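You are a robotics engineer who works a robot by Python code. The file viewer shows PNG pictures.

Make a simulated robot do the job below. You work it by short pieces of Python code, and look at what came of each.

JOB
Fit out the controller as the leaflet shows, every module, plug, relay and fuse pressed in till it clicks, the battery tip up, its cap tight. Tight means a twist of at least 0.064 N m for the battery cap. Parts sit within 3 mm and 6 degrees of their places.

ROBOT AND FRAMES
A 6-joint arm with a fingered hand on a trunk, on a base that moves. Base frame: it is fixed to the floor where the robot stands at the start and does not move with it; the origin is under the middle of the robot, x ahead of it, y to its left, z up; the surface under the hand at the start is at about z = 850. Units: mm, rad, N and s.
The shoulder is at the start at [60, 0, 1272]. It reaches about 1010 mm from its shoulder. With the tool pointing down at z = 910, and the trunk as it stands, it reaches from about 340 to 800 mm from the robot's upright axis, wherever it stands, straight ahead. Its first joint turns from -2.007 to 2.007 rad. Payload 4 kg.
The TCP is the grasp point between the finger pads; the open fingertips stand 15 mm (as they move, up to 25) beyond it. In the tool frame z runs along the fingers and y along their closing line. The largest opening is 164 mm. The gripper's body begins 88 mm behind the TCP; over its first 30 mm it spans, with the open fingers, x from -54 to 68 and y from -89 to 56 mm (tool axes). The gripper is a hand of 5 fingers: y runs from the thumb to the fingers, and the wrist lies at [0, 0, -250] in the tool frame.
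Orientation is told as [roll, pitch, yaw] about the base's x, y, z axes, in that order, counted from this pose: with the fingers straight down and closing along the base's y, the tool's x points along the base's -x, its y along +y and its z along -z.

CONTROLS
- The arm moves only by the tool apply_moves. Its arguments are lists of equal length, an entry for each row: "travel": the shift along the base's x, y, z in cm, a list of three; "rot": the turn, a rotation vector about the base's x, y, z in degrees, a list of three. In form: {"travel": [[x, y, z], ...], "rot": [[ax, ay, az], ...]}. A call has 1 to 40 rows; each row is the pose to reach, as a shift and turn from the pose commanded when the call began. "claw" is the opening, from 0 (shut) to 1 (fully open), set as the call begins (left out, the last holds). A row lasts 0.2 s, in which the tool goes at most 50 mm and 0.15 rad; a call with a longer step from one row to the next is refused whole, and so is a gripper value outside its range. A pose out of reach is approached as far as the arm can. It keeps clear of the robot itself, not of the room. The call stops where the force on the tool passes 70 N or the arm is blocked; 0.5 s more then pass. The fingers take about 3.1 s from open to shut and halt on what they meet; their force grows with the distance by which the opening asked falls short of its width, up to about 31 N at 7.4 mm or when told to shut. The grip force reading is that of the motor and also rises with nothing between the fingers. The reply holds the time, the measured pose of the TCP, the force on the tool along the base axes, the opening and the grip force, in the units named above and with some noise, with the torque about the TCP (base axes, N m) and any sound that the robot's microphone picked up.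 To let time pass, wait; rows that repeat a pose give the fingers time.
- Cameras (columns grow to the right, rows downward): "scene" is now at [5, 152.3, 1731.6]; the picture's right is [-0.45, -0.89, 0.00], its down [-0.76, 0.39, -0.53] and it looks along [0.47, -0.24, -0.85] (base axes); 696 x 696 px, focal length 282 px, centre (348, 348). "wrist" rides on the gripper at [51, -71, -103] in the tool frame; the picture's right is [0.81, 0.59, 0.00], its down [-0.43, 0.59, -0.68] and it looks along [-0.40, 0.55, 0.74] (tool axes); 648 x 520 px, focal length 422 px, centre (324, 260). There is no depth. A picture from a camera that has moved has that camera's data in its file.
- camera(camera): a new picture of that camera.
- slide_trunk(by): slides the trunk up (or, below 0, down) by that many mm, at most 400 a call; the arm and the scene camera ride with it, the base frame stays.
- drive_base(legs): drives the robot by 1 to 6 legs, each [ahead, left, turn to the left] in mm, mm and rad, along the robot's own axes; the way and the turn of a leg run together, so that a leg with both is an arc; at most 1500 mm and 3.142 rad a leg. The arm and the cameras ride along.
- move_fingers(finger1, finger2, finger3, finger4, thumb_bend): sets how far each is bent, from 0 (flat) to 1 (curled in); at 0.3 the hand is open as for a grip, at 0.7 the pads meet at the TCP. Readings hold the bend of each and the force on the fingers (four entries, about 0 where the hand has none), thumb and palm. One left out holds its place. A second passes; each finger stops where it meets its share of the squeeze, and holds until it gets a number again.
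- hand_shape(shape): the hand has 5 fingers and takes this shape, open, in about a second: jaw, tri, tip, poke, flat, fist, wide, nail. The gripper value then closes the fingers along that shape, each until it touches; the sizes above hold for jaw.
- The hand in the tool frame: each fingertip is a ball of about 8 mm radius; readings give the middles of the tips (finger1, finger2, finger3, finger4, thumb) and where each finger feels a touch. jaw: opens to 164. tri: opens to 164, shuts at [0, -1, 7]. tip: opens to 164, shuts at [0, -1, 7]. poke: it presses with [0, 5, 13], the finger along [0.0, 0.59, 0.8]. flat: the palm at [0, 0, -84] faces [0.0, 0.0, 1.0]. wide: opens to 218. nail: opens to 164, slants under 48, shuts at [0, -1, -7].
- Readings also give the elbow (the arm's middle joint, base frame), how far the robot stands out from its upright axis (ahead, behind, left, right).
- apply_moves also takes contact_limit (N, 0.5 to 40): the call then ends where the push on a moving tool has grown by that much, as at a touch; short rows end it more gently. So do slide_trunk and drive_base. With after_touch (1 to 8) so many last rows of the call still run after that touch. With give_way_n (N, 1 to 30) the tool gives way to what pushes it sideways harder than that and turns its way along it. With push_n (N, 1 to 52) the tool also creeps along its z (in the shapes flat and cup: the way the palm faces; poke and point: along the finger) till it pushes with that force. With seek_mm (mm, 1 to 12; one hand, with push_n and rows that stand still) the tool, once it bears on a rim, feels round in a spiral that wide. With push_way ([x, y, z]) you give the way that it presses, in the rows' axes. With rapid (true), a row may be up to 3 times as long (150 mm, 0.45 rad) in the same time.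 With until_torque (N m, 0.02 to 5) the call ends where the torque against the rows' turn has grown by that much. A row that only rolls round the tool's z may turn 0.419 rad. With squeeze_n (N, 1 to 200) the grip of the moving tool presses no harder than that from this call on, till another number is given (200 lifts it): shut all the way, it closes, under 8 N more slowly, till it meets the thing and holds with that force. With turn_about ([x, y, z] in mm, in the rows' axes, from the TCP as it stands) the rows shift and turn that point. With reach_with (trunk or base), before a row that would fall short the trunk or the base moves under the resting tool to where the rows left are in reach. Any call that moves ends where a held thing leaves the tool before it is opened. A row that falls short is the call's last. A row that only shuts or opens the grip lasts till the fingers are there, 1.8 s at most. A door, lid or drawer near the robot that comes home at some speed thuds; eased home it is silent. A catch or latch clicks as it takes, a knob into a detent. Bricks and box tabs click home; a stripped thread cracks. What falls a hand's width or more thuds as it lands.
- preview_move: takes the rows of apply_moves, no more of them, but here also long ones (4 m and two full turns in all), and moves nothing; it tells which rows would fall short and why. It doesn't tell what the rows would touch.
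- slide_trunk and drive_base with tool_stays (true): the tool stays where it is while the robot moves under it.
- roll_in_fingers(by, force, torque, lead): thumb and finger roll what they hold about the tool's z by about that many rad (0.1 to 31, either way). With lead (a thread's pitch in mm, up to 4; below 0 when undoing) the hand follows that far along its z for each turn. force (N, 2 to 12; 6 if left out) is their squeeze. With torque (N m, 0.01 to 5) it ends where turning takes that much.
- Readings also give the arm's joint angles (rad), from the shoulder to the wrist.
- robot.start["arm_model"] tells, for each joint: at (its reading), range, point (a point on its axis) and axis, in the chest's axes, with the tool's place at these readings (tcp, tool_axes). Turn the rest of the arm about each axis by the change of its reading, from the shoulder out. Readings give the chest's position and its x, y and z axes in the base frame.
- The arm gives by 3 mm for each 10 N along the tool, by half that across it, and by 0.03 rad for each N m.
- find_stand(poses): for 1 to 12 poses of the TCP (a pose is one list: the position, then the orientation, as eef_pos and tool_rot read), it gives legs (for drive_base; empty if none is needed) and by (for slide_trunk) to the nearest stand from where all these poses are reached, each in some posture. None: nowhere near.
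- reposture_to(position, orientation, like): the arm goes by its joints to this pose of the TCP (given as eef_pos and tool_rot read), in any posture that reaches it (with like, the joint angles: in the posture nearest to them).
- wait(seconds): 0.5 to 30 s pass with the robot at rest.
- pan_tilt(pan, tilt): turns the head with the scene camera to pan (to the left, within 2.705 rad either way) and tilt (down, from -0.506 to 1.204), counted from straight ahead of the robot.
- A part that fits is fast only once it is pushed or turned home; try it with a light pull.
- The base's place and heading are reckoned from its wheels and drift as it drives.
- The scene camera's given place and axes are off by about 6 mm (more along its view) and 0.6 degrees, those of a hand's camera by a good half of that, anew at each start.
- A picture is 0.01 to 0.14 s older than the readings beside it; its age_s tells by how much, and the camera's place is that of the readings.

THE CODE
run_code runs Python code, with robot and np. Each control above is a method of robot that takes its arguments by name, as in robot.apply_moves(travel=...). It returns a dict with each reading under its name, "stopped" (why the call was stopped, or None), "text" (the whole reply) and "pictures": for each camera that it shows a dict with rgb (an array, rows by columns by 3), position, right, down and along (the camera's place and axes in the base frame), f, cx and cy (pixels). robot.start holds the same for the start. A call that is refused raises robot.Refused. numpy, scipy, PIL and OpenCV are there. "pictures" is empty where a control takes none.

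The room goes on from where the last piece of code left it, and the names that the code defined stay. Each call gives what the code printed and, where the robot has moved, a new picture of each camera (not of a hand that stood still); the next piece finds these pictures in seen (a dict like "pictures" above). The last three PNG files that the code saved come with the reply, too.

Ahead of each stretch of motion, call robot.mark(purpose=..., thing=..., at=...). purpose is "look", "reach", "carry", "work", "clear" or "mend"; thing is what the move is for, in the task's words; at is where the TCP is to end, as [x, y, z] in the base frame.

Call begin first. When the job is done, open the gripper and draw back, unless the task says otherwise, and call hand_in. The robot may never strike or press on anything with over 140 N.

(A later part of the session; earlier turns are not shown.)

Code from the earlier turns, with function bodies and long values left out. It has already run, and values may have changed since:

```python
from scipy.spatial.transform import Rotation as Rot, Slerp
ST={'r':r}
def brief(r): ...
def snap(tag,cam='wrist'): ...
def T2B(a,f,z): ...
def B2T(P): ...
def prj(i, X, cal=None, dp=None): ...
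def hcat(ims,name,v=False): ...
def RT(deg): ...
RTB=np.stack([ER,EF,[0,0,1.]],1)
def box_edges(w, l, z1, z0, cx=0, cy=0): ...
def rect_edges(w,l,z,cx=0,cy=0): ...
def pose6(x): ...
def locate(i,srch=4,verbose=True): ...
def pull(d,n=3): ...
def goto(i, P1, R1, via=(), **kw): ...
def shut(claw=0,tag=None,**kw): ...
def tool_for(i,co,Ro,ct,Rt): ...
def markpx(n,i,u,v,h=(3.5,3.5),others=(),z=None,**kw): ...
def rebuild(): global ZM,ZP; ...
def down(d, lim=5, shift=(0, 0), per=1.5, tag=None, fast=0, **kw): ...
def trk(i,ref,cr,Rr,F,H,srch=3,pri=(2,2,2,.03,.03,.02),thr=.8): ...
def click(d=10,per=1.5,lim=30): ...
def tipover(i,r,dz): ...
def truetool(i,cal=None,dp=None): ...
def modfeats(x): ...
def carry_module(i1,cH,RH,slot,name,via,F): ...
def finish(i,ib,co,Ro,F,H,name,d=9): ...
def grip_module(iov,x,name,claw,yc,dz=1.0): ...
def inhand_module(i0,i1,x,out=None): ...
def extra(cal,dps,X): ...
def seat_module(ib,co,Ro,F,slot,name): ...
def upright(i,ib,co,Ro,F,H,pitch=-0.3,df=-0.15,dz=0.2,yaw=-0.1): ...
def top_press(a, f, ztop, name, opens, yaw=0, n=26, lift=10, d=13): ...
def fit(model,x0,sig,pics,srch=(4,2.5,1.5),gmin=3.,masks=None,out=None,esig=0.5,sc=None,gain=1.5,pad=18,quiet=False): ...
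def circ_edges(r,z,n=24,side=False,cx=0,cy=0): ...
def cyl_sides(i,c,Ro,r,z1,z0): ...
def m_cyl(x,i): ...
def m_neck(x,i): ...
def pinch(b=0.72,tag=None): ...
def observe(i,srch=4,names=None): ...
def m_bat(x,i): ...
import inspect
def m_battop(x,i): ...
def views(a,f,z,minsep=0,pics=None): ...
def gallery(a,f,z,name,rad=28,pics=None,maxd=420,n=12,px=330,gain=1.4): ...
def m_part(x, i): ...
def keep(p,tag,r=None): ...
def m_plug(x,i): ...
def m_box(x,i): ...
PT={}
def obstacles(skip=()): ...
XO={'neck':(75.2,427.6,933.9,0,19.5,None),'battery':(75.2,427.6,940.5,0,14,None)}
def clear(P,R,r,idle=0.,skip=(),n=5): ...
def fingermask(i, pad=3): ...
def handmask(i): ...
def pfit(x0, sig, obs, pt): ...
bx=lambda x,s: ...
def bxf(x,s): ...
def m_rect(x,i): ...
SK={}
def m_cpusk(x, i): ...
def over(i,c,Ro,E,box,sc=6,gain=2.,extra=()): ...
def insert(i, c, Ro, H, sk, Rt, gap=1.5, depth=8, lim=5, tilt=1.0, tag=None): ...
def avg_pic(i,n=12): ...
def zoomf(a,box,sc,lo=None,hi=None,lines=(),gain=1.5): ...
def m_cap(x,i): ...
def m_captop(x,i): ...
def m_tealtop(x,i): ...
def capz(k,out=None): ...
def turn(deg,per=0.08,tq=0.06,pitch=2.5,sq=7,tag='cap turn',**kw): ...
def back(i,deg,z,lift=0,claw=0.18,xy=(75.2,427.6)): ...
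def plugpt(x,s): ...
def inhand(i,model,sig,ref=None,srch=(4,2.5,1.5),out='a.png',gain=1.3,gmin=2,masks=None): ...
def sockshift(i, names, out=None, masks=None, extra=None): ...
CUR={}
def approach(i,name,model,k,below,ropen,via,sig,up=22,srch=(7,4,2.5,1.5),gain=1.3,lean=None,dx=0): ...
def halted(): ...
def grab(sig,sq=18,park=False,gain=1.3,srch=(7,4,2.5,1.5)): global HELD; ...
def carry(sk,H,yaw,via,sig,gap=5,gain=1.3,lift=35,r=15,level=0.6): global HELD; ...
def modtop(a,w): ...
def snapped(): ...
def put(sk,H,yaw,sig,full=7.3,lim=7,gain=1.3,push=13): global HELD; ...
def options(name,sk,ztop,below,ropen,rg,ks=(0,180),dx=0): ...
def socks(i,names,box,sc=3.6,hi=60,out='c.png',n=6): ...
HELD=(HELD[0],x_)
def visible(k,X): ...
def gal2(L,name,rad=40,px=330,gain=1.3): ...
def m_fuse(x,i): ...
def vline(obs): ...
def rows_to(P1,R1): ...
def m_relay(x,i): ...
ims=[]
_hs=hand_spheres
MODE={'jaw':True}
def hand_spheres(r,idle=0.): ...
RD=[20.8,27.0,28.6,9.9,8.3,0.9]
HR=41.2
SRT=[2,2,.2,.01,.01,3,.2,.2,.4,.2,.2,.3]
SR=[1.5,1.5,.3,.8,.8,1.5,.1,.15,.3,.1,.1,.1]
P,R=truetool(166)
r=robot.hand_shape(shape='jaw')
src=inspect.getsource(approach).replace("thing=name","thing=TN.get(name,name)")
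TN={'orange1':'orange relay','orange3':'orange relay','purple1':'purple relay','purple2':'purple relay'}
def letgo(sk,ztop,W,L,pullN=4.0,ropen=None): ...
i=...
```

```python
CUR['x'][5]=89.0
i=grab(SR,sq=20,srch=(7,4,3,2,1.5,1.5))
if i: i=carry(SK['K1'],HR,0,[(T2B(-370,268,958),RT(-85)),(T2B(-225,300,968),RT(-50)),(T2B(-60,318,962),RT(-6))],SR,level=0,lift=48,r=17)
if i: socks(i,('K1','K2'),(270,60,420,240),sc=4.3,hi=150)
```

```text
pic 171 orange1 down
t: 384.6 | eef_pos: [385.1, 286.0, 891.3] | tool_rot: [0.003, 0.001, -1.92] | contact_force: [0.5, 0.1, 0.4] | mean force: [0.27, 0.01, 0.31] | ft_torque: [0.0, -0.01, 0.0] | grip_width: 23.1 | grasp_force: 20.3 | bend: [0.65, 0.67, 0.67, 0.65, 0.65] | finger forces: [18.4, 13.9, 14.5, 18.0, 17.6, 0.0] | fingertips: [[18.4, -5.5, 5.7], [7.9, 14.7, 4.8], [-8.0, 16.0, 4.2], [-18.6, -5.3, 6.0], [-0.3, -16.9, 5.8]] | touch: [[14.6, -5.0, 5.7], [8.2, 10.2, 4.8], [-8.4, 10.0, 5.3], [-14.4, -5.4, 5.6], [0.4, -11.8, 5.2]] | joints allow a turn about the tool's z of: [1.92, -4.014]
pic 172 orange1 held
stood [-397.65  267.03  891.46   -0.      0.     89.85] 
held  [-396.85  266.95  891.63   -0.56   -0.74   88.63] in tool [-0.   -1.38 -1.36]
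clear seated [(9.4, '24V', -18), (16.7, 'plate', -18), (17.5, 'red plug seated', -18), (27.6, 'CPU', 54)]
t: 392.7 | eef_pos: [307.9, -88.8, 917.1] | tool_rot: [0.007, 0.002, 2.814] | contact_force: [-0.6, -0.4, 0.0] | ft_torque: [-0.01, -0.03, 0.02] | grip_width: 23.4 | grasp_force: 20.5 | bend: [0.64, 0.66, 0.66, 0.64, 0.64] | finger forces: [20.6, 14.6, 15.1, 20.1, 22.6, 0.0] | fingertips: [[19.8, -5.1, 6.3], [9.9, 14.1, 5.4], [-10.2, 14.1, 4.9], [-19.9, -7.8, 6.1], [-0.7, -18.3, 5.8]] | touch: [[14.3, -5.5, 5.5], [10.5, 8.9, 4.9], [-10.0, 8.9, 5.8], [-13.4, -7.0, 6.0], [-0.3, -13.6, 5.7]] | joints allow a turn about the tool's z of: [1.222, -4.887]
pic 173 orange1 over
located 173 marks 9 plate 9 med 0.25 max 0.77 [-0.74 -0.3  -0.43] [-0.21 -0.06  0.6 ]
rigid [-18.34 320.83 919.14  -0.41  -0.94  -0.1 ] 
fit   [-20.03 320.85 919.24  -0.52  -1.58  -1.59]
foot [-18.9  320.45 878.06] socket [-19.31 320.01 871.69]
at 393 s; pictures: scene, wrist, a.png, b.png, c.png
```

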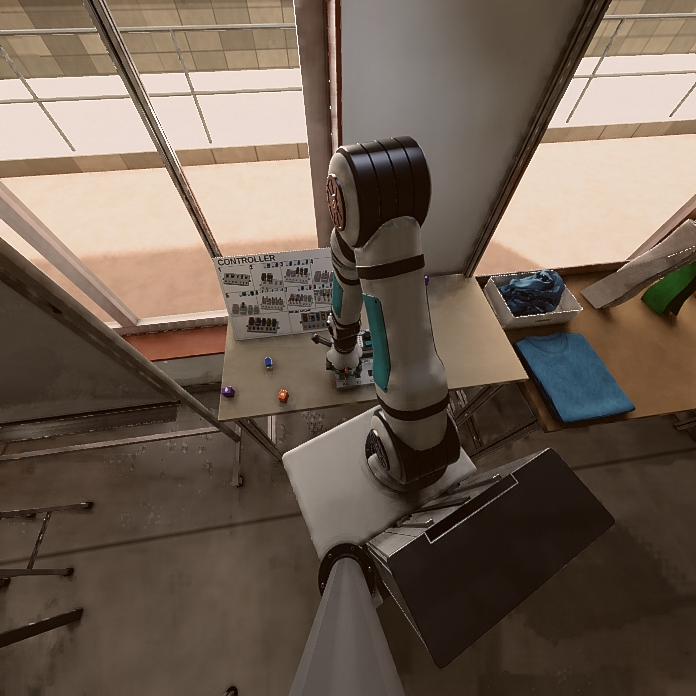

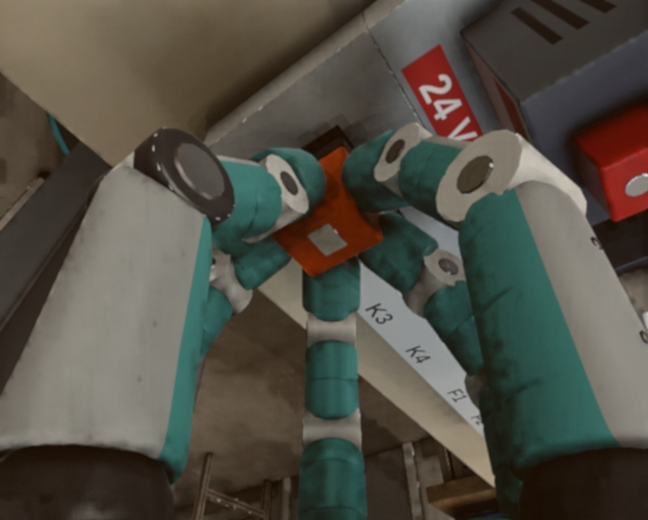

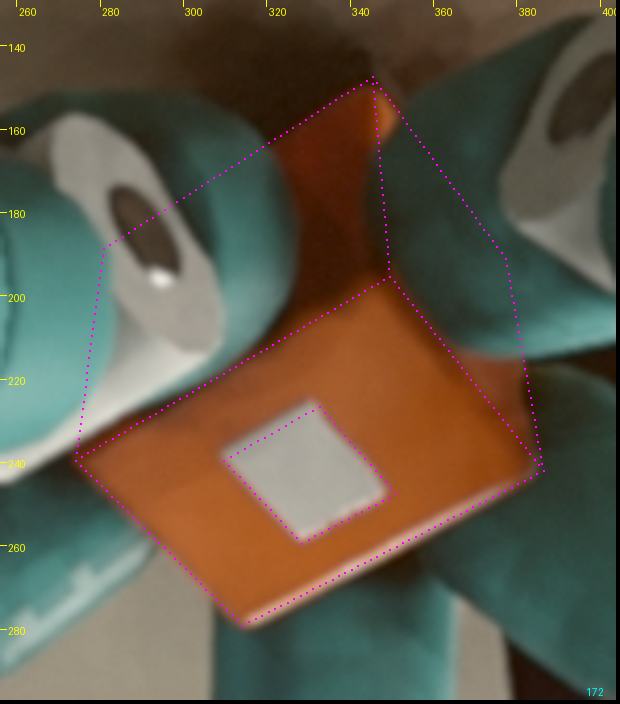

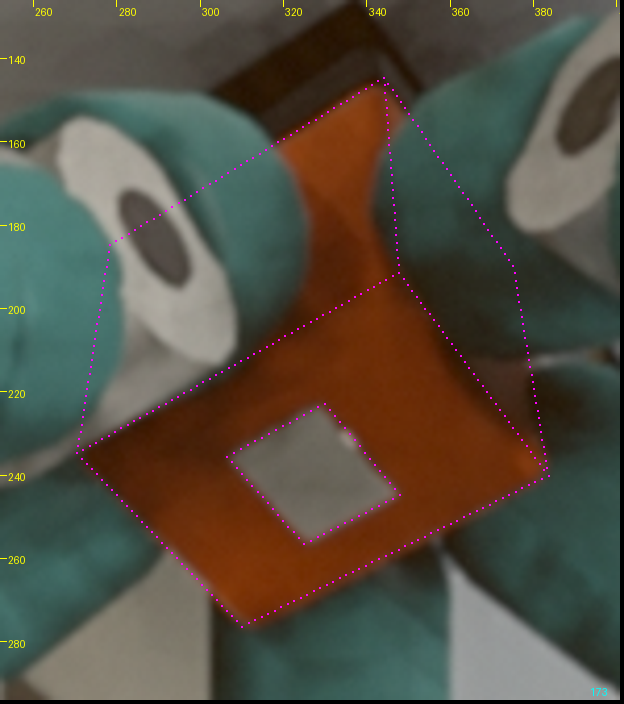

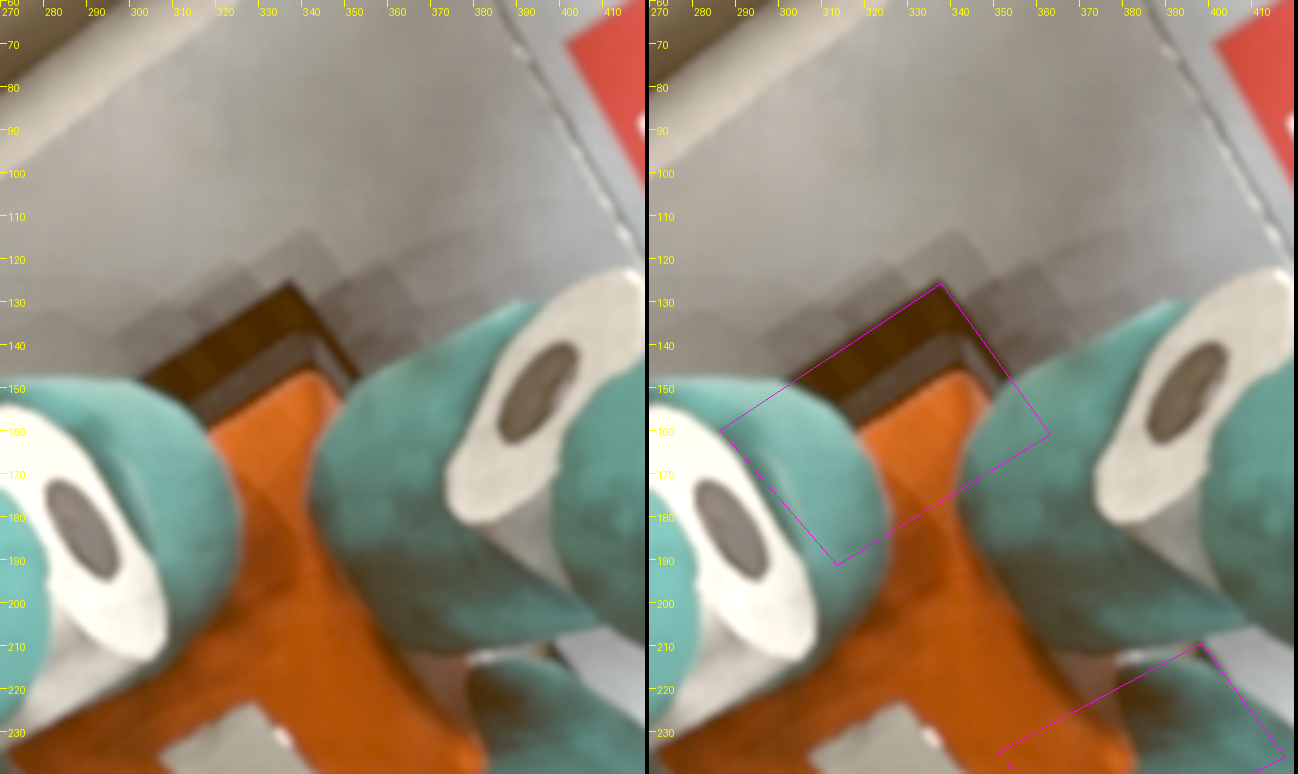

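```python
c,Ro=pose6(HELD[1])
for nm,p in (('base',(-10.4,13.5,-33.5)),('foot',(-8.65,11.6,-41.2)),('body',(-10.4,13.5,-28.6))): print(nm,prj(173,c+Ro@np.array(p)))
gal2([(155,383,717),(74,383,717),(137,-225,275),(148,-225,275)],'a.png',rad=35,px=340,gain=2)
```

```text
base [343.35 137.76]
foot [340.7  134.85]
body [343.84 144.38]
at 393 s; pictures: a.png
```

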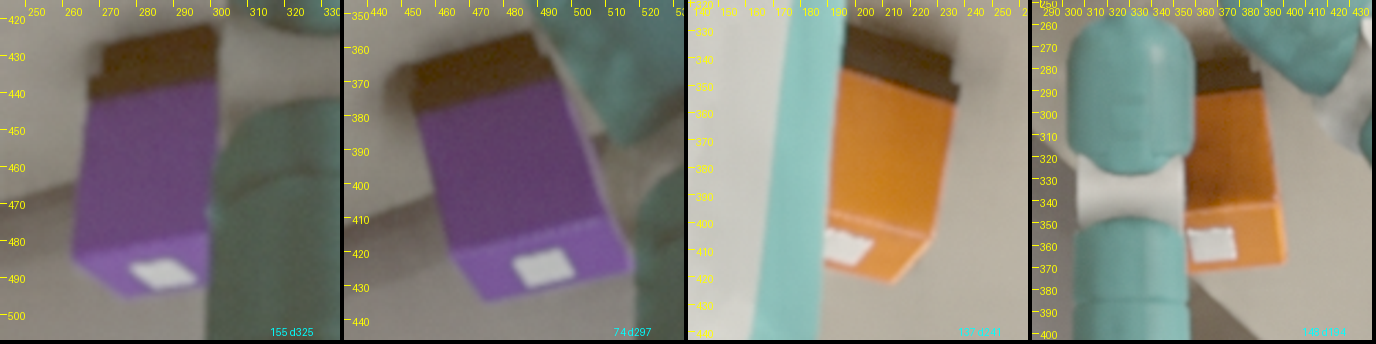

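```python
x_=HELD[1].copy();x_[3:5]*=.7;x_[0]+=.45;x_[5]=-1.2;HELD=(HELD[0],x_);c,Ro=pose6(x_);print(B2T(c-Ro[:,2]*HR))
i=put(SK['K1'][:3]+[0,0,0.1],HR,-0.1,SR,full=10,lim=16)
if CUR['snap']: i=letgo(SK['K1'],904.5,20.8,27,ropen=24.8)
```

```text
[-18.79 320.58 878.05]
shift [ 0.24 -0.78 -4.8 ] rot [0.37 1.1  1.1 ]
t: 395.9 | eef_pos: [307.5, -88.7, 904.3] | tool_rot: [-0.012, 0.007, 2.831] | contact_force: [0.8, -0.8, 2.3] | ft_torque: [0.01, -0.01, -0.01] | grip_width: 23.9 | grasp_force: 19.6 | bend: [0.65, 0.66, 0.66, 0.65, 0.64] | finger forces: [22.5, 13.7, 15.3, 21.2, 23.2, 0.0] | fingertips: [[19.8, -5.1, 6.3], [9.9, 14.1, 5.4], [-10.2, 14.1, 4.9], [-19.9, -7.8, 6.1], [-0.7, -18.3, 5.8]] | touch: [[13.6, -5.9, 6.1], [10.5, 8.7, 5.0], [-11.3, 8.7, 5.9], [-13.9, -6.7, 5.7], [-0.1, -12.9, 6.1]] | joints allow a turn about the tool's z of: [1.396, -4.712] | heard: snap | stopped in row 12: the force on the tool changed by as much as was asked; the commanded pose now lies on the row's line, as far along as the tool got
pic 174 orange1 in
located 174 marks 9 plate 9 med 0.25 max 9.00 [-0.79 -0.2   0.07] [ 0.82  0.24 -0.52]
foot if rigid [-20.16 320.32 865.18] depth 6.6
rigid [-20.13 320.41 906.38  -0.13   0.03  -0.28] 
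fit   [-21.21 320.88 907.5   -0.91  -1.36  -0.1 ]
foot [-20.23 320.23 866.32] socket [-19.31 320.01 871.79] snap True
t: 397.0 | eef_pos: [306.4, -90.5, 904.9] | tool_rot: [-0.01, 0.009, 2.831] | contact_force: [0.8, -0.3, -6.7] | mean force: [1.51, -0.1, -6.84] | ft_torque: [-0.03, -0.02, -0.04] | grip_width: 23.8 | grasp_force: 20.6 | bend: [0.64, 0.66, 0.66, 0.64, 0.64] | finger forces: [21.3, 13.3, 13.3, 20.1, 22.2, 0.0] | fingertips: [[19.2, -7.1, 5.9], [9.9, 14.1, 5.4], [-10.2, 14.1, 4.9], [-19.9, -7.8, 6.1], [-0.7, -18.3, 5.8]] | touch: [[14.4, -7.3, 6.6], [10.2, 9.2, 4.8], [-9.5, 9.3, 6.5], [-14.3, -7.9, 6.3], [-0.1, -12.4, 5.9]] | joints allow a turn about the tool's z of: [1.396, -4.712]
HOLDS [1.51, -0.1, -6.84]
t: 399.4 | eef_pos: [307.1, -89.3, 905.7] | tool_rot: [-0.01, 0.007, 2.831] | contact_force: [0.4, -0.1, -0.1] | mean force: [0.68, -0.42, -0.27] | ft_torque: [0.02, 0.01, -0.01] | grip_width: 33.6 | grasp_force: 0.0 | bend: [0.62, 0.63, 0.62, 0.62, 0.62] | finger forces: [0.0, 0.1, 0.0, 0.0, 0.0, 0.0] | fingertips: [[24.4, -7.8, 6.1], [14.6, 19.3, 5.7], [-13.8, 20.2, 6.7], [-23.0, -7.8, 7.2], [0.2, -24.7, 5.8]] | joints allow a turn about the tool's z of: [1.396, -4.712]
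pic 175 orange1 released
located 175 marks 7 plate 7 med 0.28 max 1.00 [-0.91 -0.21  0.09] [ 0.61  0.15 -0.26]
seated [-19.6  320.02 905.86  -0.26   0.49   0.  ]
at 399 s; pictures: scene, wrist, b.png, c.png
```

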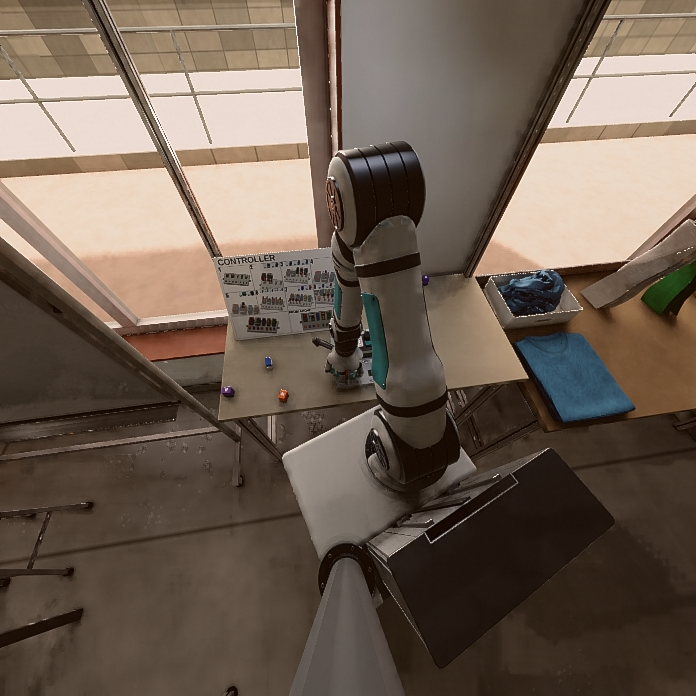

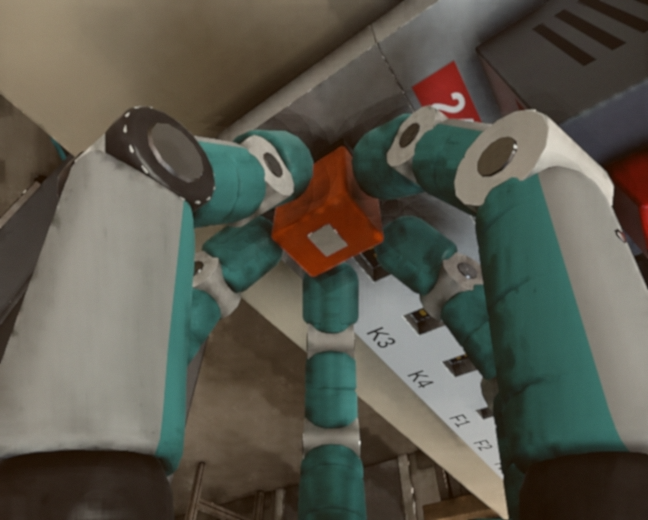

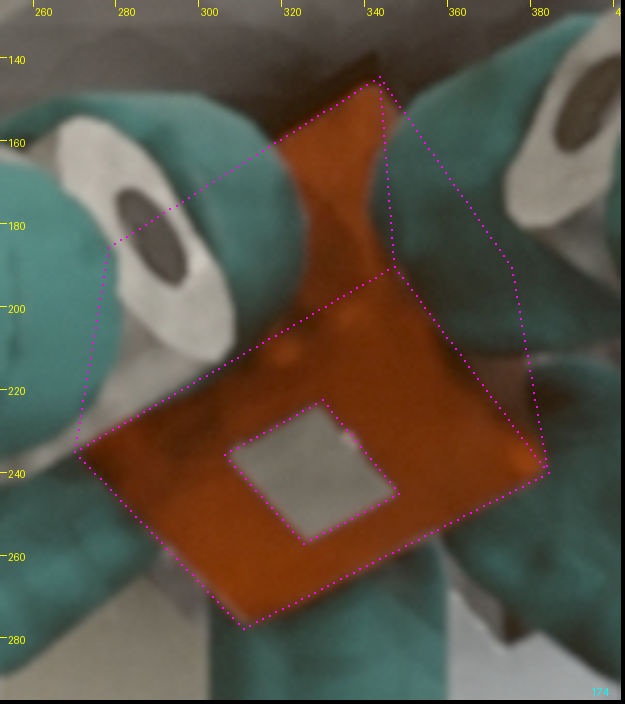

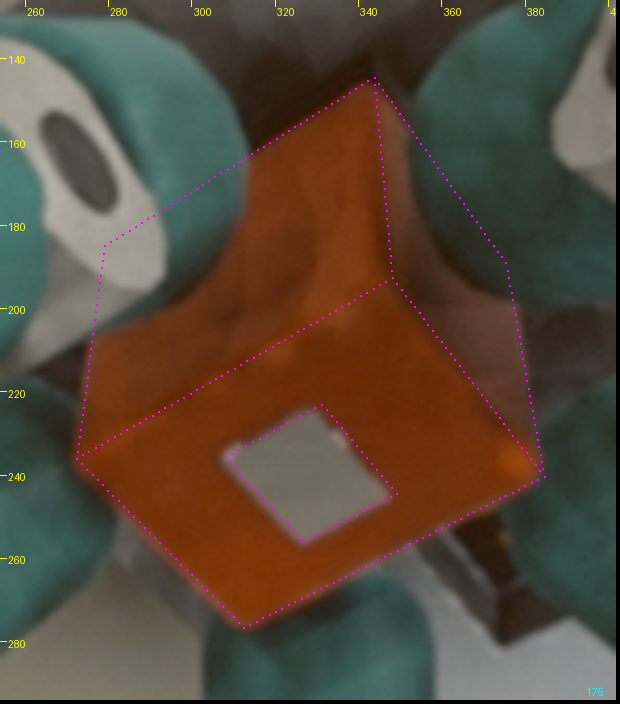

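```python
P,R=truetool(i)
i=approach(i,'purple1',m_relay,180,5.5,25.6,[(P+[0,0,26],R),(T2B(-70,318,945),RT(-168)),(T2B(-365,316,950),RT(-99))],SRT,srch=(7,4,3,2,1.5))
```

```text
clear [(2.3, 'purple1', 198), (26.9, 'table', 54), (92.2, 'blue fuse', 126), (112.9, 'orange3', 198), (299.2, 'plate', 198)]
t: 402.9 | eef_pos: [430.9, 276.0, 916.0] | tool_rot: [0.0, 0.001, -1.986] | contact_force: [-0.3, 0.0, -0.1] | ft_torque: [-0.03, -0.05, 0.02] | grip_width: 35.4 | grasp_force: 0.1 | bend: [0.61, 0.61, 0.62, 0.62, 0.61] | finger forces: [0.0, 0.0, 0.1, 0.1, 0.0, 0.0] | fingertips: [[25.3, -8.0, 5.2], [14.7, 21.5, 6.7], [-15.3, 21.2, 6.1], [-23.5, -7.5, 7.5], [0.0, -24.8, 5.6]] | joints allow a turn about the tool's z of: [1.92, -4.014]
pic 176 over purple1
located 176 marks 7 plate 0 med 0.09 max 0.94 [-0.14 -0.64  0.  ] [ 0.46 -0.44 -0.17]
[-403.81  315.9   891.5     0.      0.     85.3 ] 
 [-404.28  315.84  891.47   -0.      0.     84.59] [20.54 27.1  28.61  9.82  8.32  1.31]
at 403 s; pictures: scene, wrist, a.png
```

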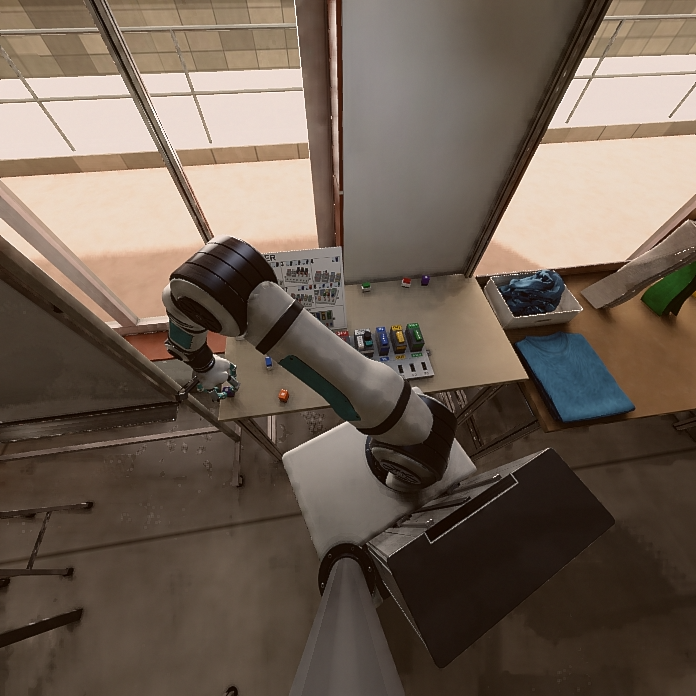

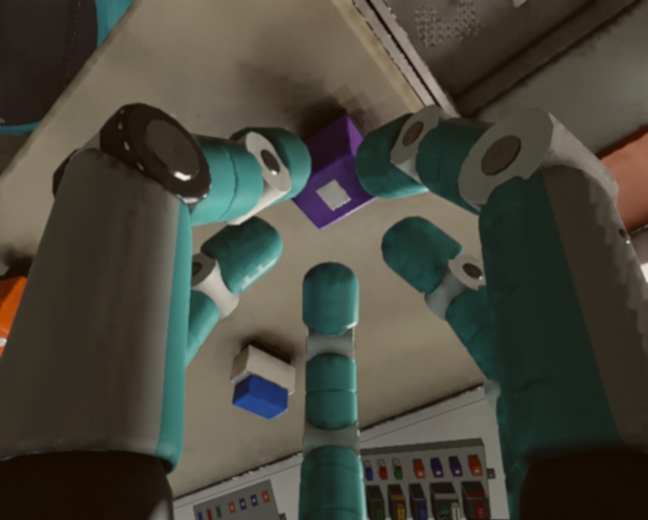

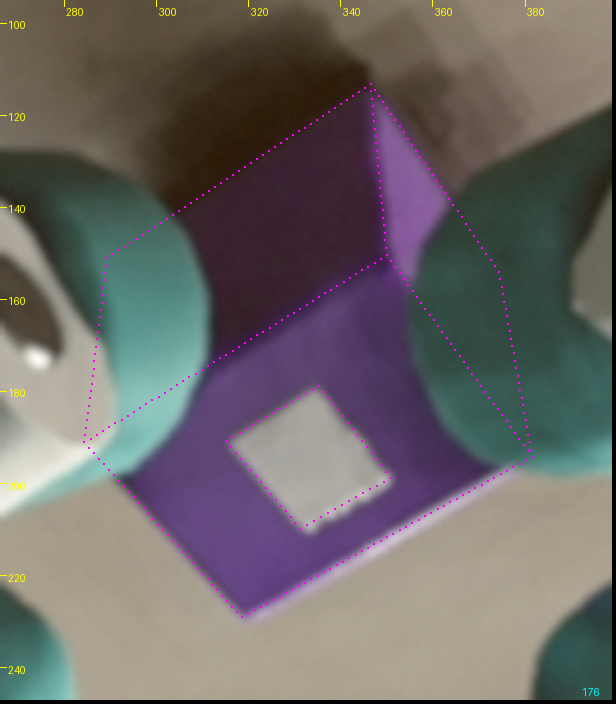

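```python
import inspect
print({k:(v if not callable(v) else v.__name__) for k,v in CUR.items()}, SR, SRT)
i=grab(SR,sq=20,srch=(7,4,3,2,1.5,1.5))
print(i)
```

```text
{'name': 'purple1', 'model': 'm_relay', 'k': 180, 'below': 5.5, 'x': array([-404.28,  315.84,  891.47,   -0.  ,    0.  ,   84.59,   20.54,   27.1 ,   28.61,    9.82,    8.32,    1.31]), 'i': 176, 'ropen': 25.6, 'dx': 0, 'snap': True, 'err': array([ 0.85, -0.31])} [1.5, 1.5, 0.3, 0.8, 0.8, 1.5, 0.1, 0.15, 0.3, 0.1, 0.1, 0.1] [2, 2, 0.2, 0.01, 0.01, 3, 0.2, 0.2, 0.4, 0.2, 0.2, 0.3]
pic 177 purple1 down
t: 405.9 | eef_pos: [433.0, 277.7, 892.6] | tool_rot: [-0.001, -0.002, -2.003] | contact_force: [-0.4, 0.7, 0.0] | mean force: [0.07, 0.06, 0.01] | ft_torque: [0.02, 0.01, -0.03] | grip_width: 23.2 | grasp_force: 20.6 | bend: [0.64, 0.66, 0.66, 0.65, 0.65] | finger forces: [17.8, 14.4, 14.8, 17.8, 18.1, 0.1] | fingertips: [[18.8, -5.9, 5.4], [9.0, 15.0, 4.5], [-9.0, 15.6, 5.3], [-18.1, -7.0, 5.7], [0.0, -16.8, 5.6]] | touch: [[14.5, -6.3, 5.7], [8.8, 10.3, 6.2], [-9.3, 9.6, 4.4], [-13.8, -5.5, 6.5], [-0.5, -11.6, 6.1]] | joints allow a turn about the tool's z of: [1.92, -4.014]
pic 178 purple1 held
stood [-404.44  316.14  891.47   -0.      0.     83.79] 
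held  [-405.02  316.68  891.53   -0.18   -0.33   82.73] in tool [-0.34 -0.7   1.46]
178
at 406 s; pictures: scene, wrist, a.png
```

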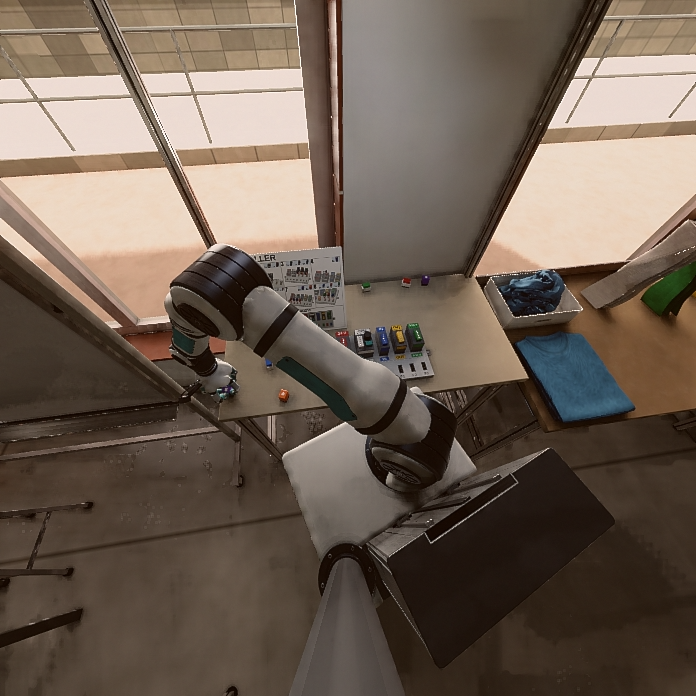

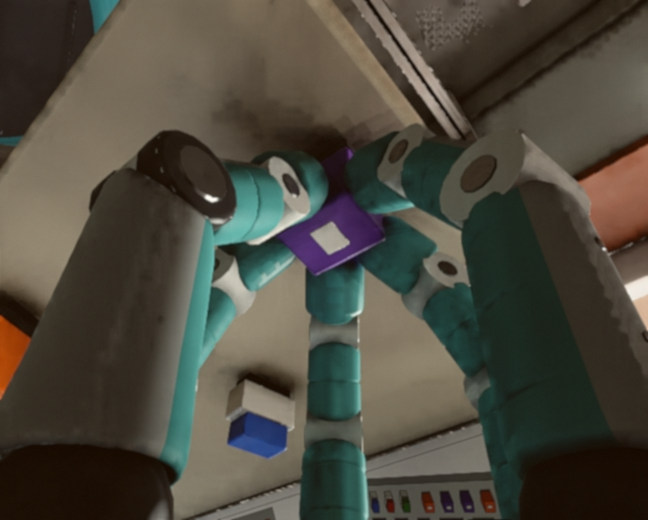

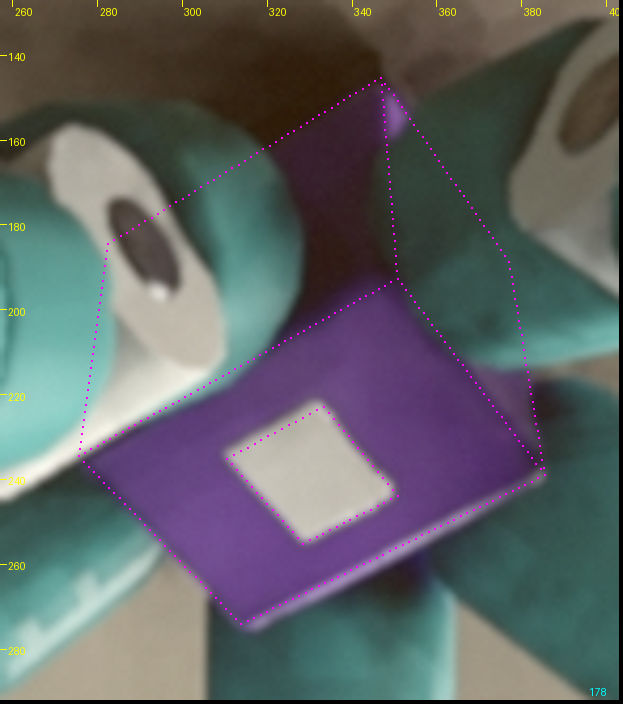

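```python
i=carry(SK['K2'],HR,180,[(T2B(-370,316,958),RT(-88)),(T2B(-225,315,968),RT(-50)),(T2B(-20,319,965),RT(-6))],SR,level=0,lift=48,r=17)
print(i)
socks(i,('K2','K3'),(270,60,420,240),sc=4.3,hi=150)
```

```text
clear seated [(4.7, 'orange1 seated', 126), (10.9, 'CPU', 198), (12.5, 'white', 198), (19.6, 'plate', 54)]
t: 409.8 | eef_pos: [291.1, -131.5, 920.8] | tool_rot: [-0.001, 0.0, -0.309] | contact_force: [0.9, 0.0, -0.7] | ft_torque: [-0.02, -0.01, 0.0] | grip_width: 22.9 | grasp_force: 19.4 | bend: [0.64, 0.66, 0.66, 0.65, 0.64] | finger forces: [19.1, 15.9, 15.6, 19.8, 21.2, 0.0] | fingertips: [[18.8, -5.9, 5.4], [9.5, 13.4, 5.8], [-10.3, 13.6, 5.0], [-18.1, -7.0, 5.7], [-0.2, -16.9, 5.7]] | touch: [[14.5, -6.3, 6.1], [10.2, 9.2, 5.9], [-10.5, 9.5, 4.7], [-12.8, -5.8, 5.9], [0.2, -13.2, 6.1]] | joints allow a turn about the tool's z of: [4.538, -1.396]
pic 179 purple1 over
located 179 marks 7 plate 6 med 0.23 max 1.32 [ 0.65 -0.24  0.11] [ 0.46  1.14 -0.52]
rigid [ 27.6  319.54 918.98  -0.15  -0.31 179.85] 
fit   [ 28.45 319.66 919.07  -0.57  -0.67 180.12]
foot [ 27.97 320.07 877.88] socket [ 26.71 319.94 871.74]
179
at 410 s; pictures: scene, wrist, b.png, c.png
```

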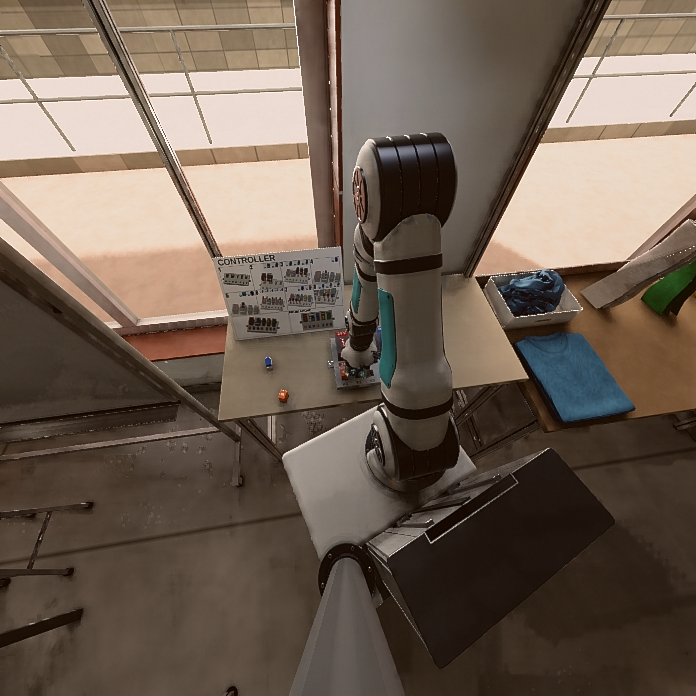

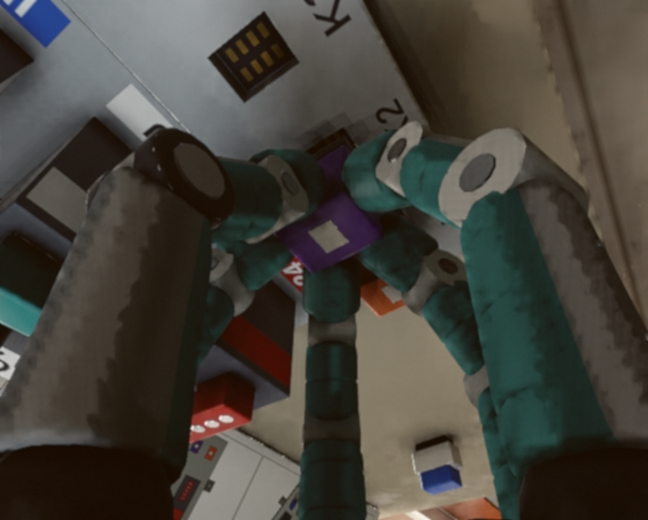

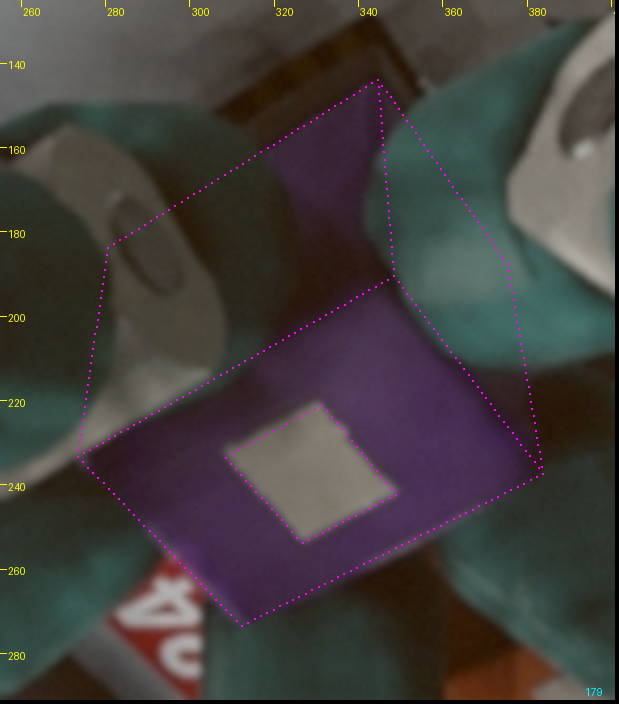

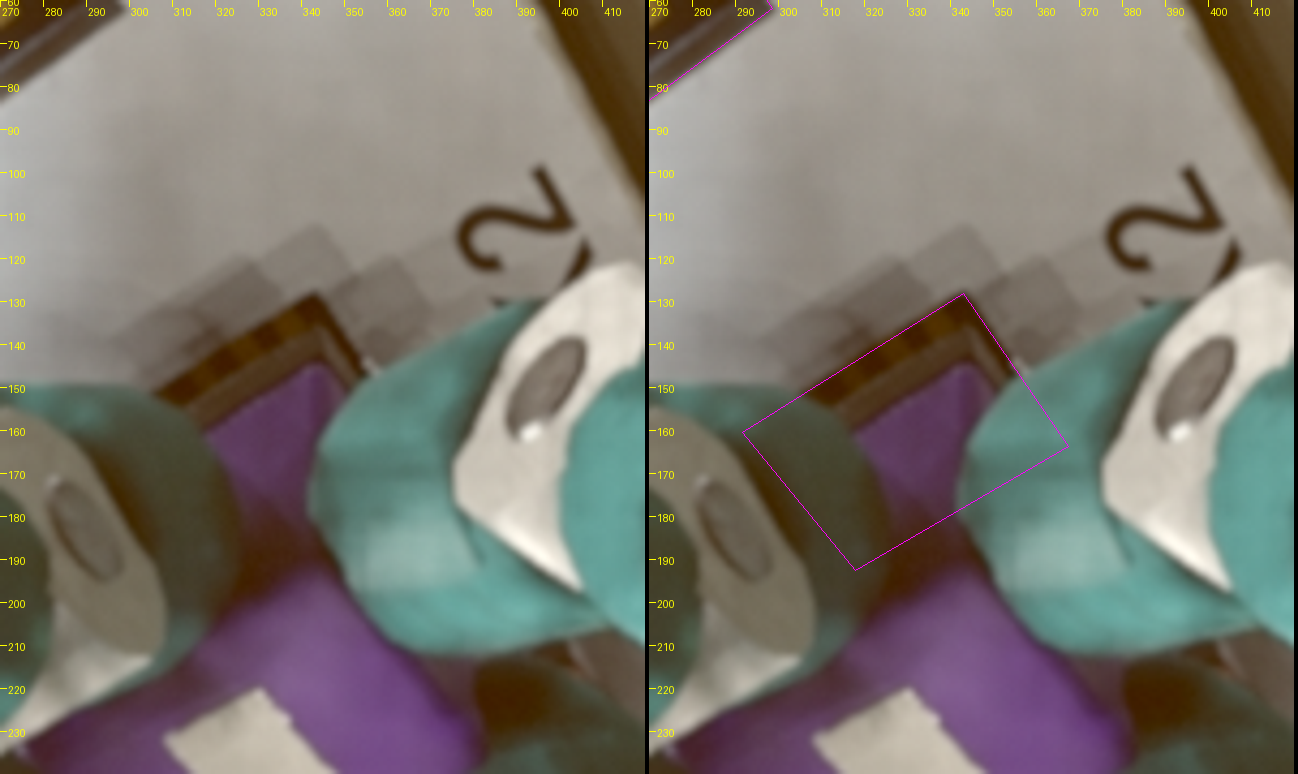

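```python
j,x=HELD;print(j,x[:6]);x=x.copy();x[3:5]*=0.7;HELD=(j,x)
i=put(SK['K2'][:3]+np.array([0,0,.1]),HR,179.9,SR,full=10,lim=16)
print(CUR['snap'])
if CUR['snap']: i=letgo(SK['K2'],905.5,20.8,27,ropen=24.5)
```

```text
179 [ 28.45 319.66 919.07  -0.57  -0.67 180.12]
shift [-1.75  0.29 -4.54] rot [-0.4  -0.47 -0.22]
t: 412.6 | eef_pos: [293.9, -129.8, 906.6] | tool_rot: [-0.011, 0.009, -0.31] | contact_force: [-0.2, 1.3, 13.7] | ft_torque: [-0.03, -0.05, -0.03] | grip_width: 23.9 | grasp_force: 19.9 | bend: [0.65, 0.66, 0.66, 0.65, 0.64] | finger forces: [21.4, 17.6, 17.3, 21.6, 23.5, 0.0] | fingertips: [[18.8, -5.9, 5.4], [10.0, 14.7, 4.9], [-10.3, 13.6, 5.0], [-18.1, -7.0, 5.7], [0.1, -17.9, 5.2]] | touch: [[14.0, -6.1, 6.3], [9.3, 8.1, 6.3], [-10.0, 9.3, 5.8], [-13.6, -6.2, 5.7], [-0.1, -13.0, 4.7]] | joints allow a turn about the tool's z of: [4.538, -1.571] | heard: snap
pic 180 purple1 in
located 180 marks 6 plate 6 med 0.36 max 1.48 [-1.11 -0.31  0.03] [-0.3   1.5  -0.17]
foot if rigid [ 26.82 320.24 863.08] depth 8.8
rigid [  26.79  320.37  904.28    0.18    0.05 -179.89] 
fit   [  27.56  320.19  905.65   -0.34   -1.   -179.73]
foot [ 26.84 320.43 864.46] socket [ 26.71 319.94 871.84] snap True
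True
t: 413.8 | eef_pos: [294.2, -130.3, 905.1] | tool_rot: [-0.009, 0.01, -0.31] | contact_force: [1.9, 1.2, -6.6] | mean force: [1.95, 0.35, -6.97] | ft_torque: [0.05, -0.07, -0.01] | grip_width: 23.6 | grasp_force: 19.7 | bend: [0.64, 0.66, 0.66, 0.65, 0.64] | finger forces: [19.6, 15.6, 15.5, 21.3, 21.2, 0.0] | fingertips: [[18.8, -5.9, 5.4], [9.9, 14.6, 5.1], [-9.9, 14.3, 6.7], [-18.1, -7.0, 5.7], [0.1, -17.9, 5.2]] | touch: [[14.1, -6.2, 5.4], [10.2, 9.3, 6.2], [-10.1, 8.7, 5.6], [-13.9, -5.6, 6.0], [-0.5, -12.9, 5.1]] | joints allow a turn about the tool's z of: [4.538, -1.571]
HOLDS [1.95, 0.35, -6.97]
t: 416.1 | eef_pos: [294.4, -130.6, 904.9] | tool_rot: [-0.012, 0.012, -0.309] | contact_force: [-0.8, -0.1, -0.5] | mean force: [1.0, 0.48, -0.37] | ft_torque: [-0.02, 0.03, -0.02] | grip_width: 33.0 | grasp_force: 0.0 | bend: [0.62, 0.63, 0.63, 0.62, 0.62] | finger forces: [0.0, 0.0, 0.0, 0.1, 0.1, 0.1] | fingertips: [[22.4, -8.1, 7.4], [13.7, 19.3, 5.7], [-13.9, 18.2, 6.3], [-22.4, -8.4, 6.1], [0.1, -23.8, 6.0]] | joints allow a turn about the tool's z of: [4.538, -1.571]
pic 181 purple1 released
located 181 marks 6 plate 6 med 0.30 max 1.49 [-0.95  0.23 -0.57] [0.23 0.64 0.2 ]
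seated [ 26.88 319.94 905.89  -1.42  -1.05   0.49]
at 416 s; pictures: scene, wrist, b.png, c.png
```

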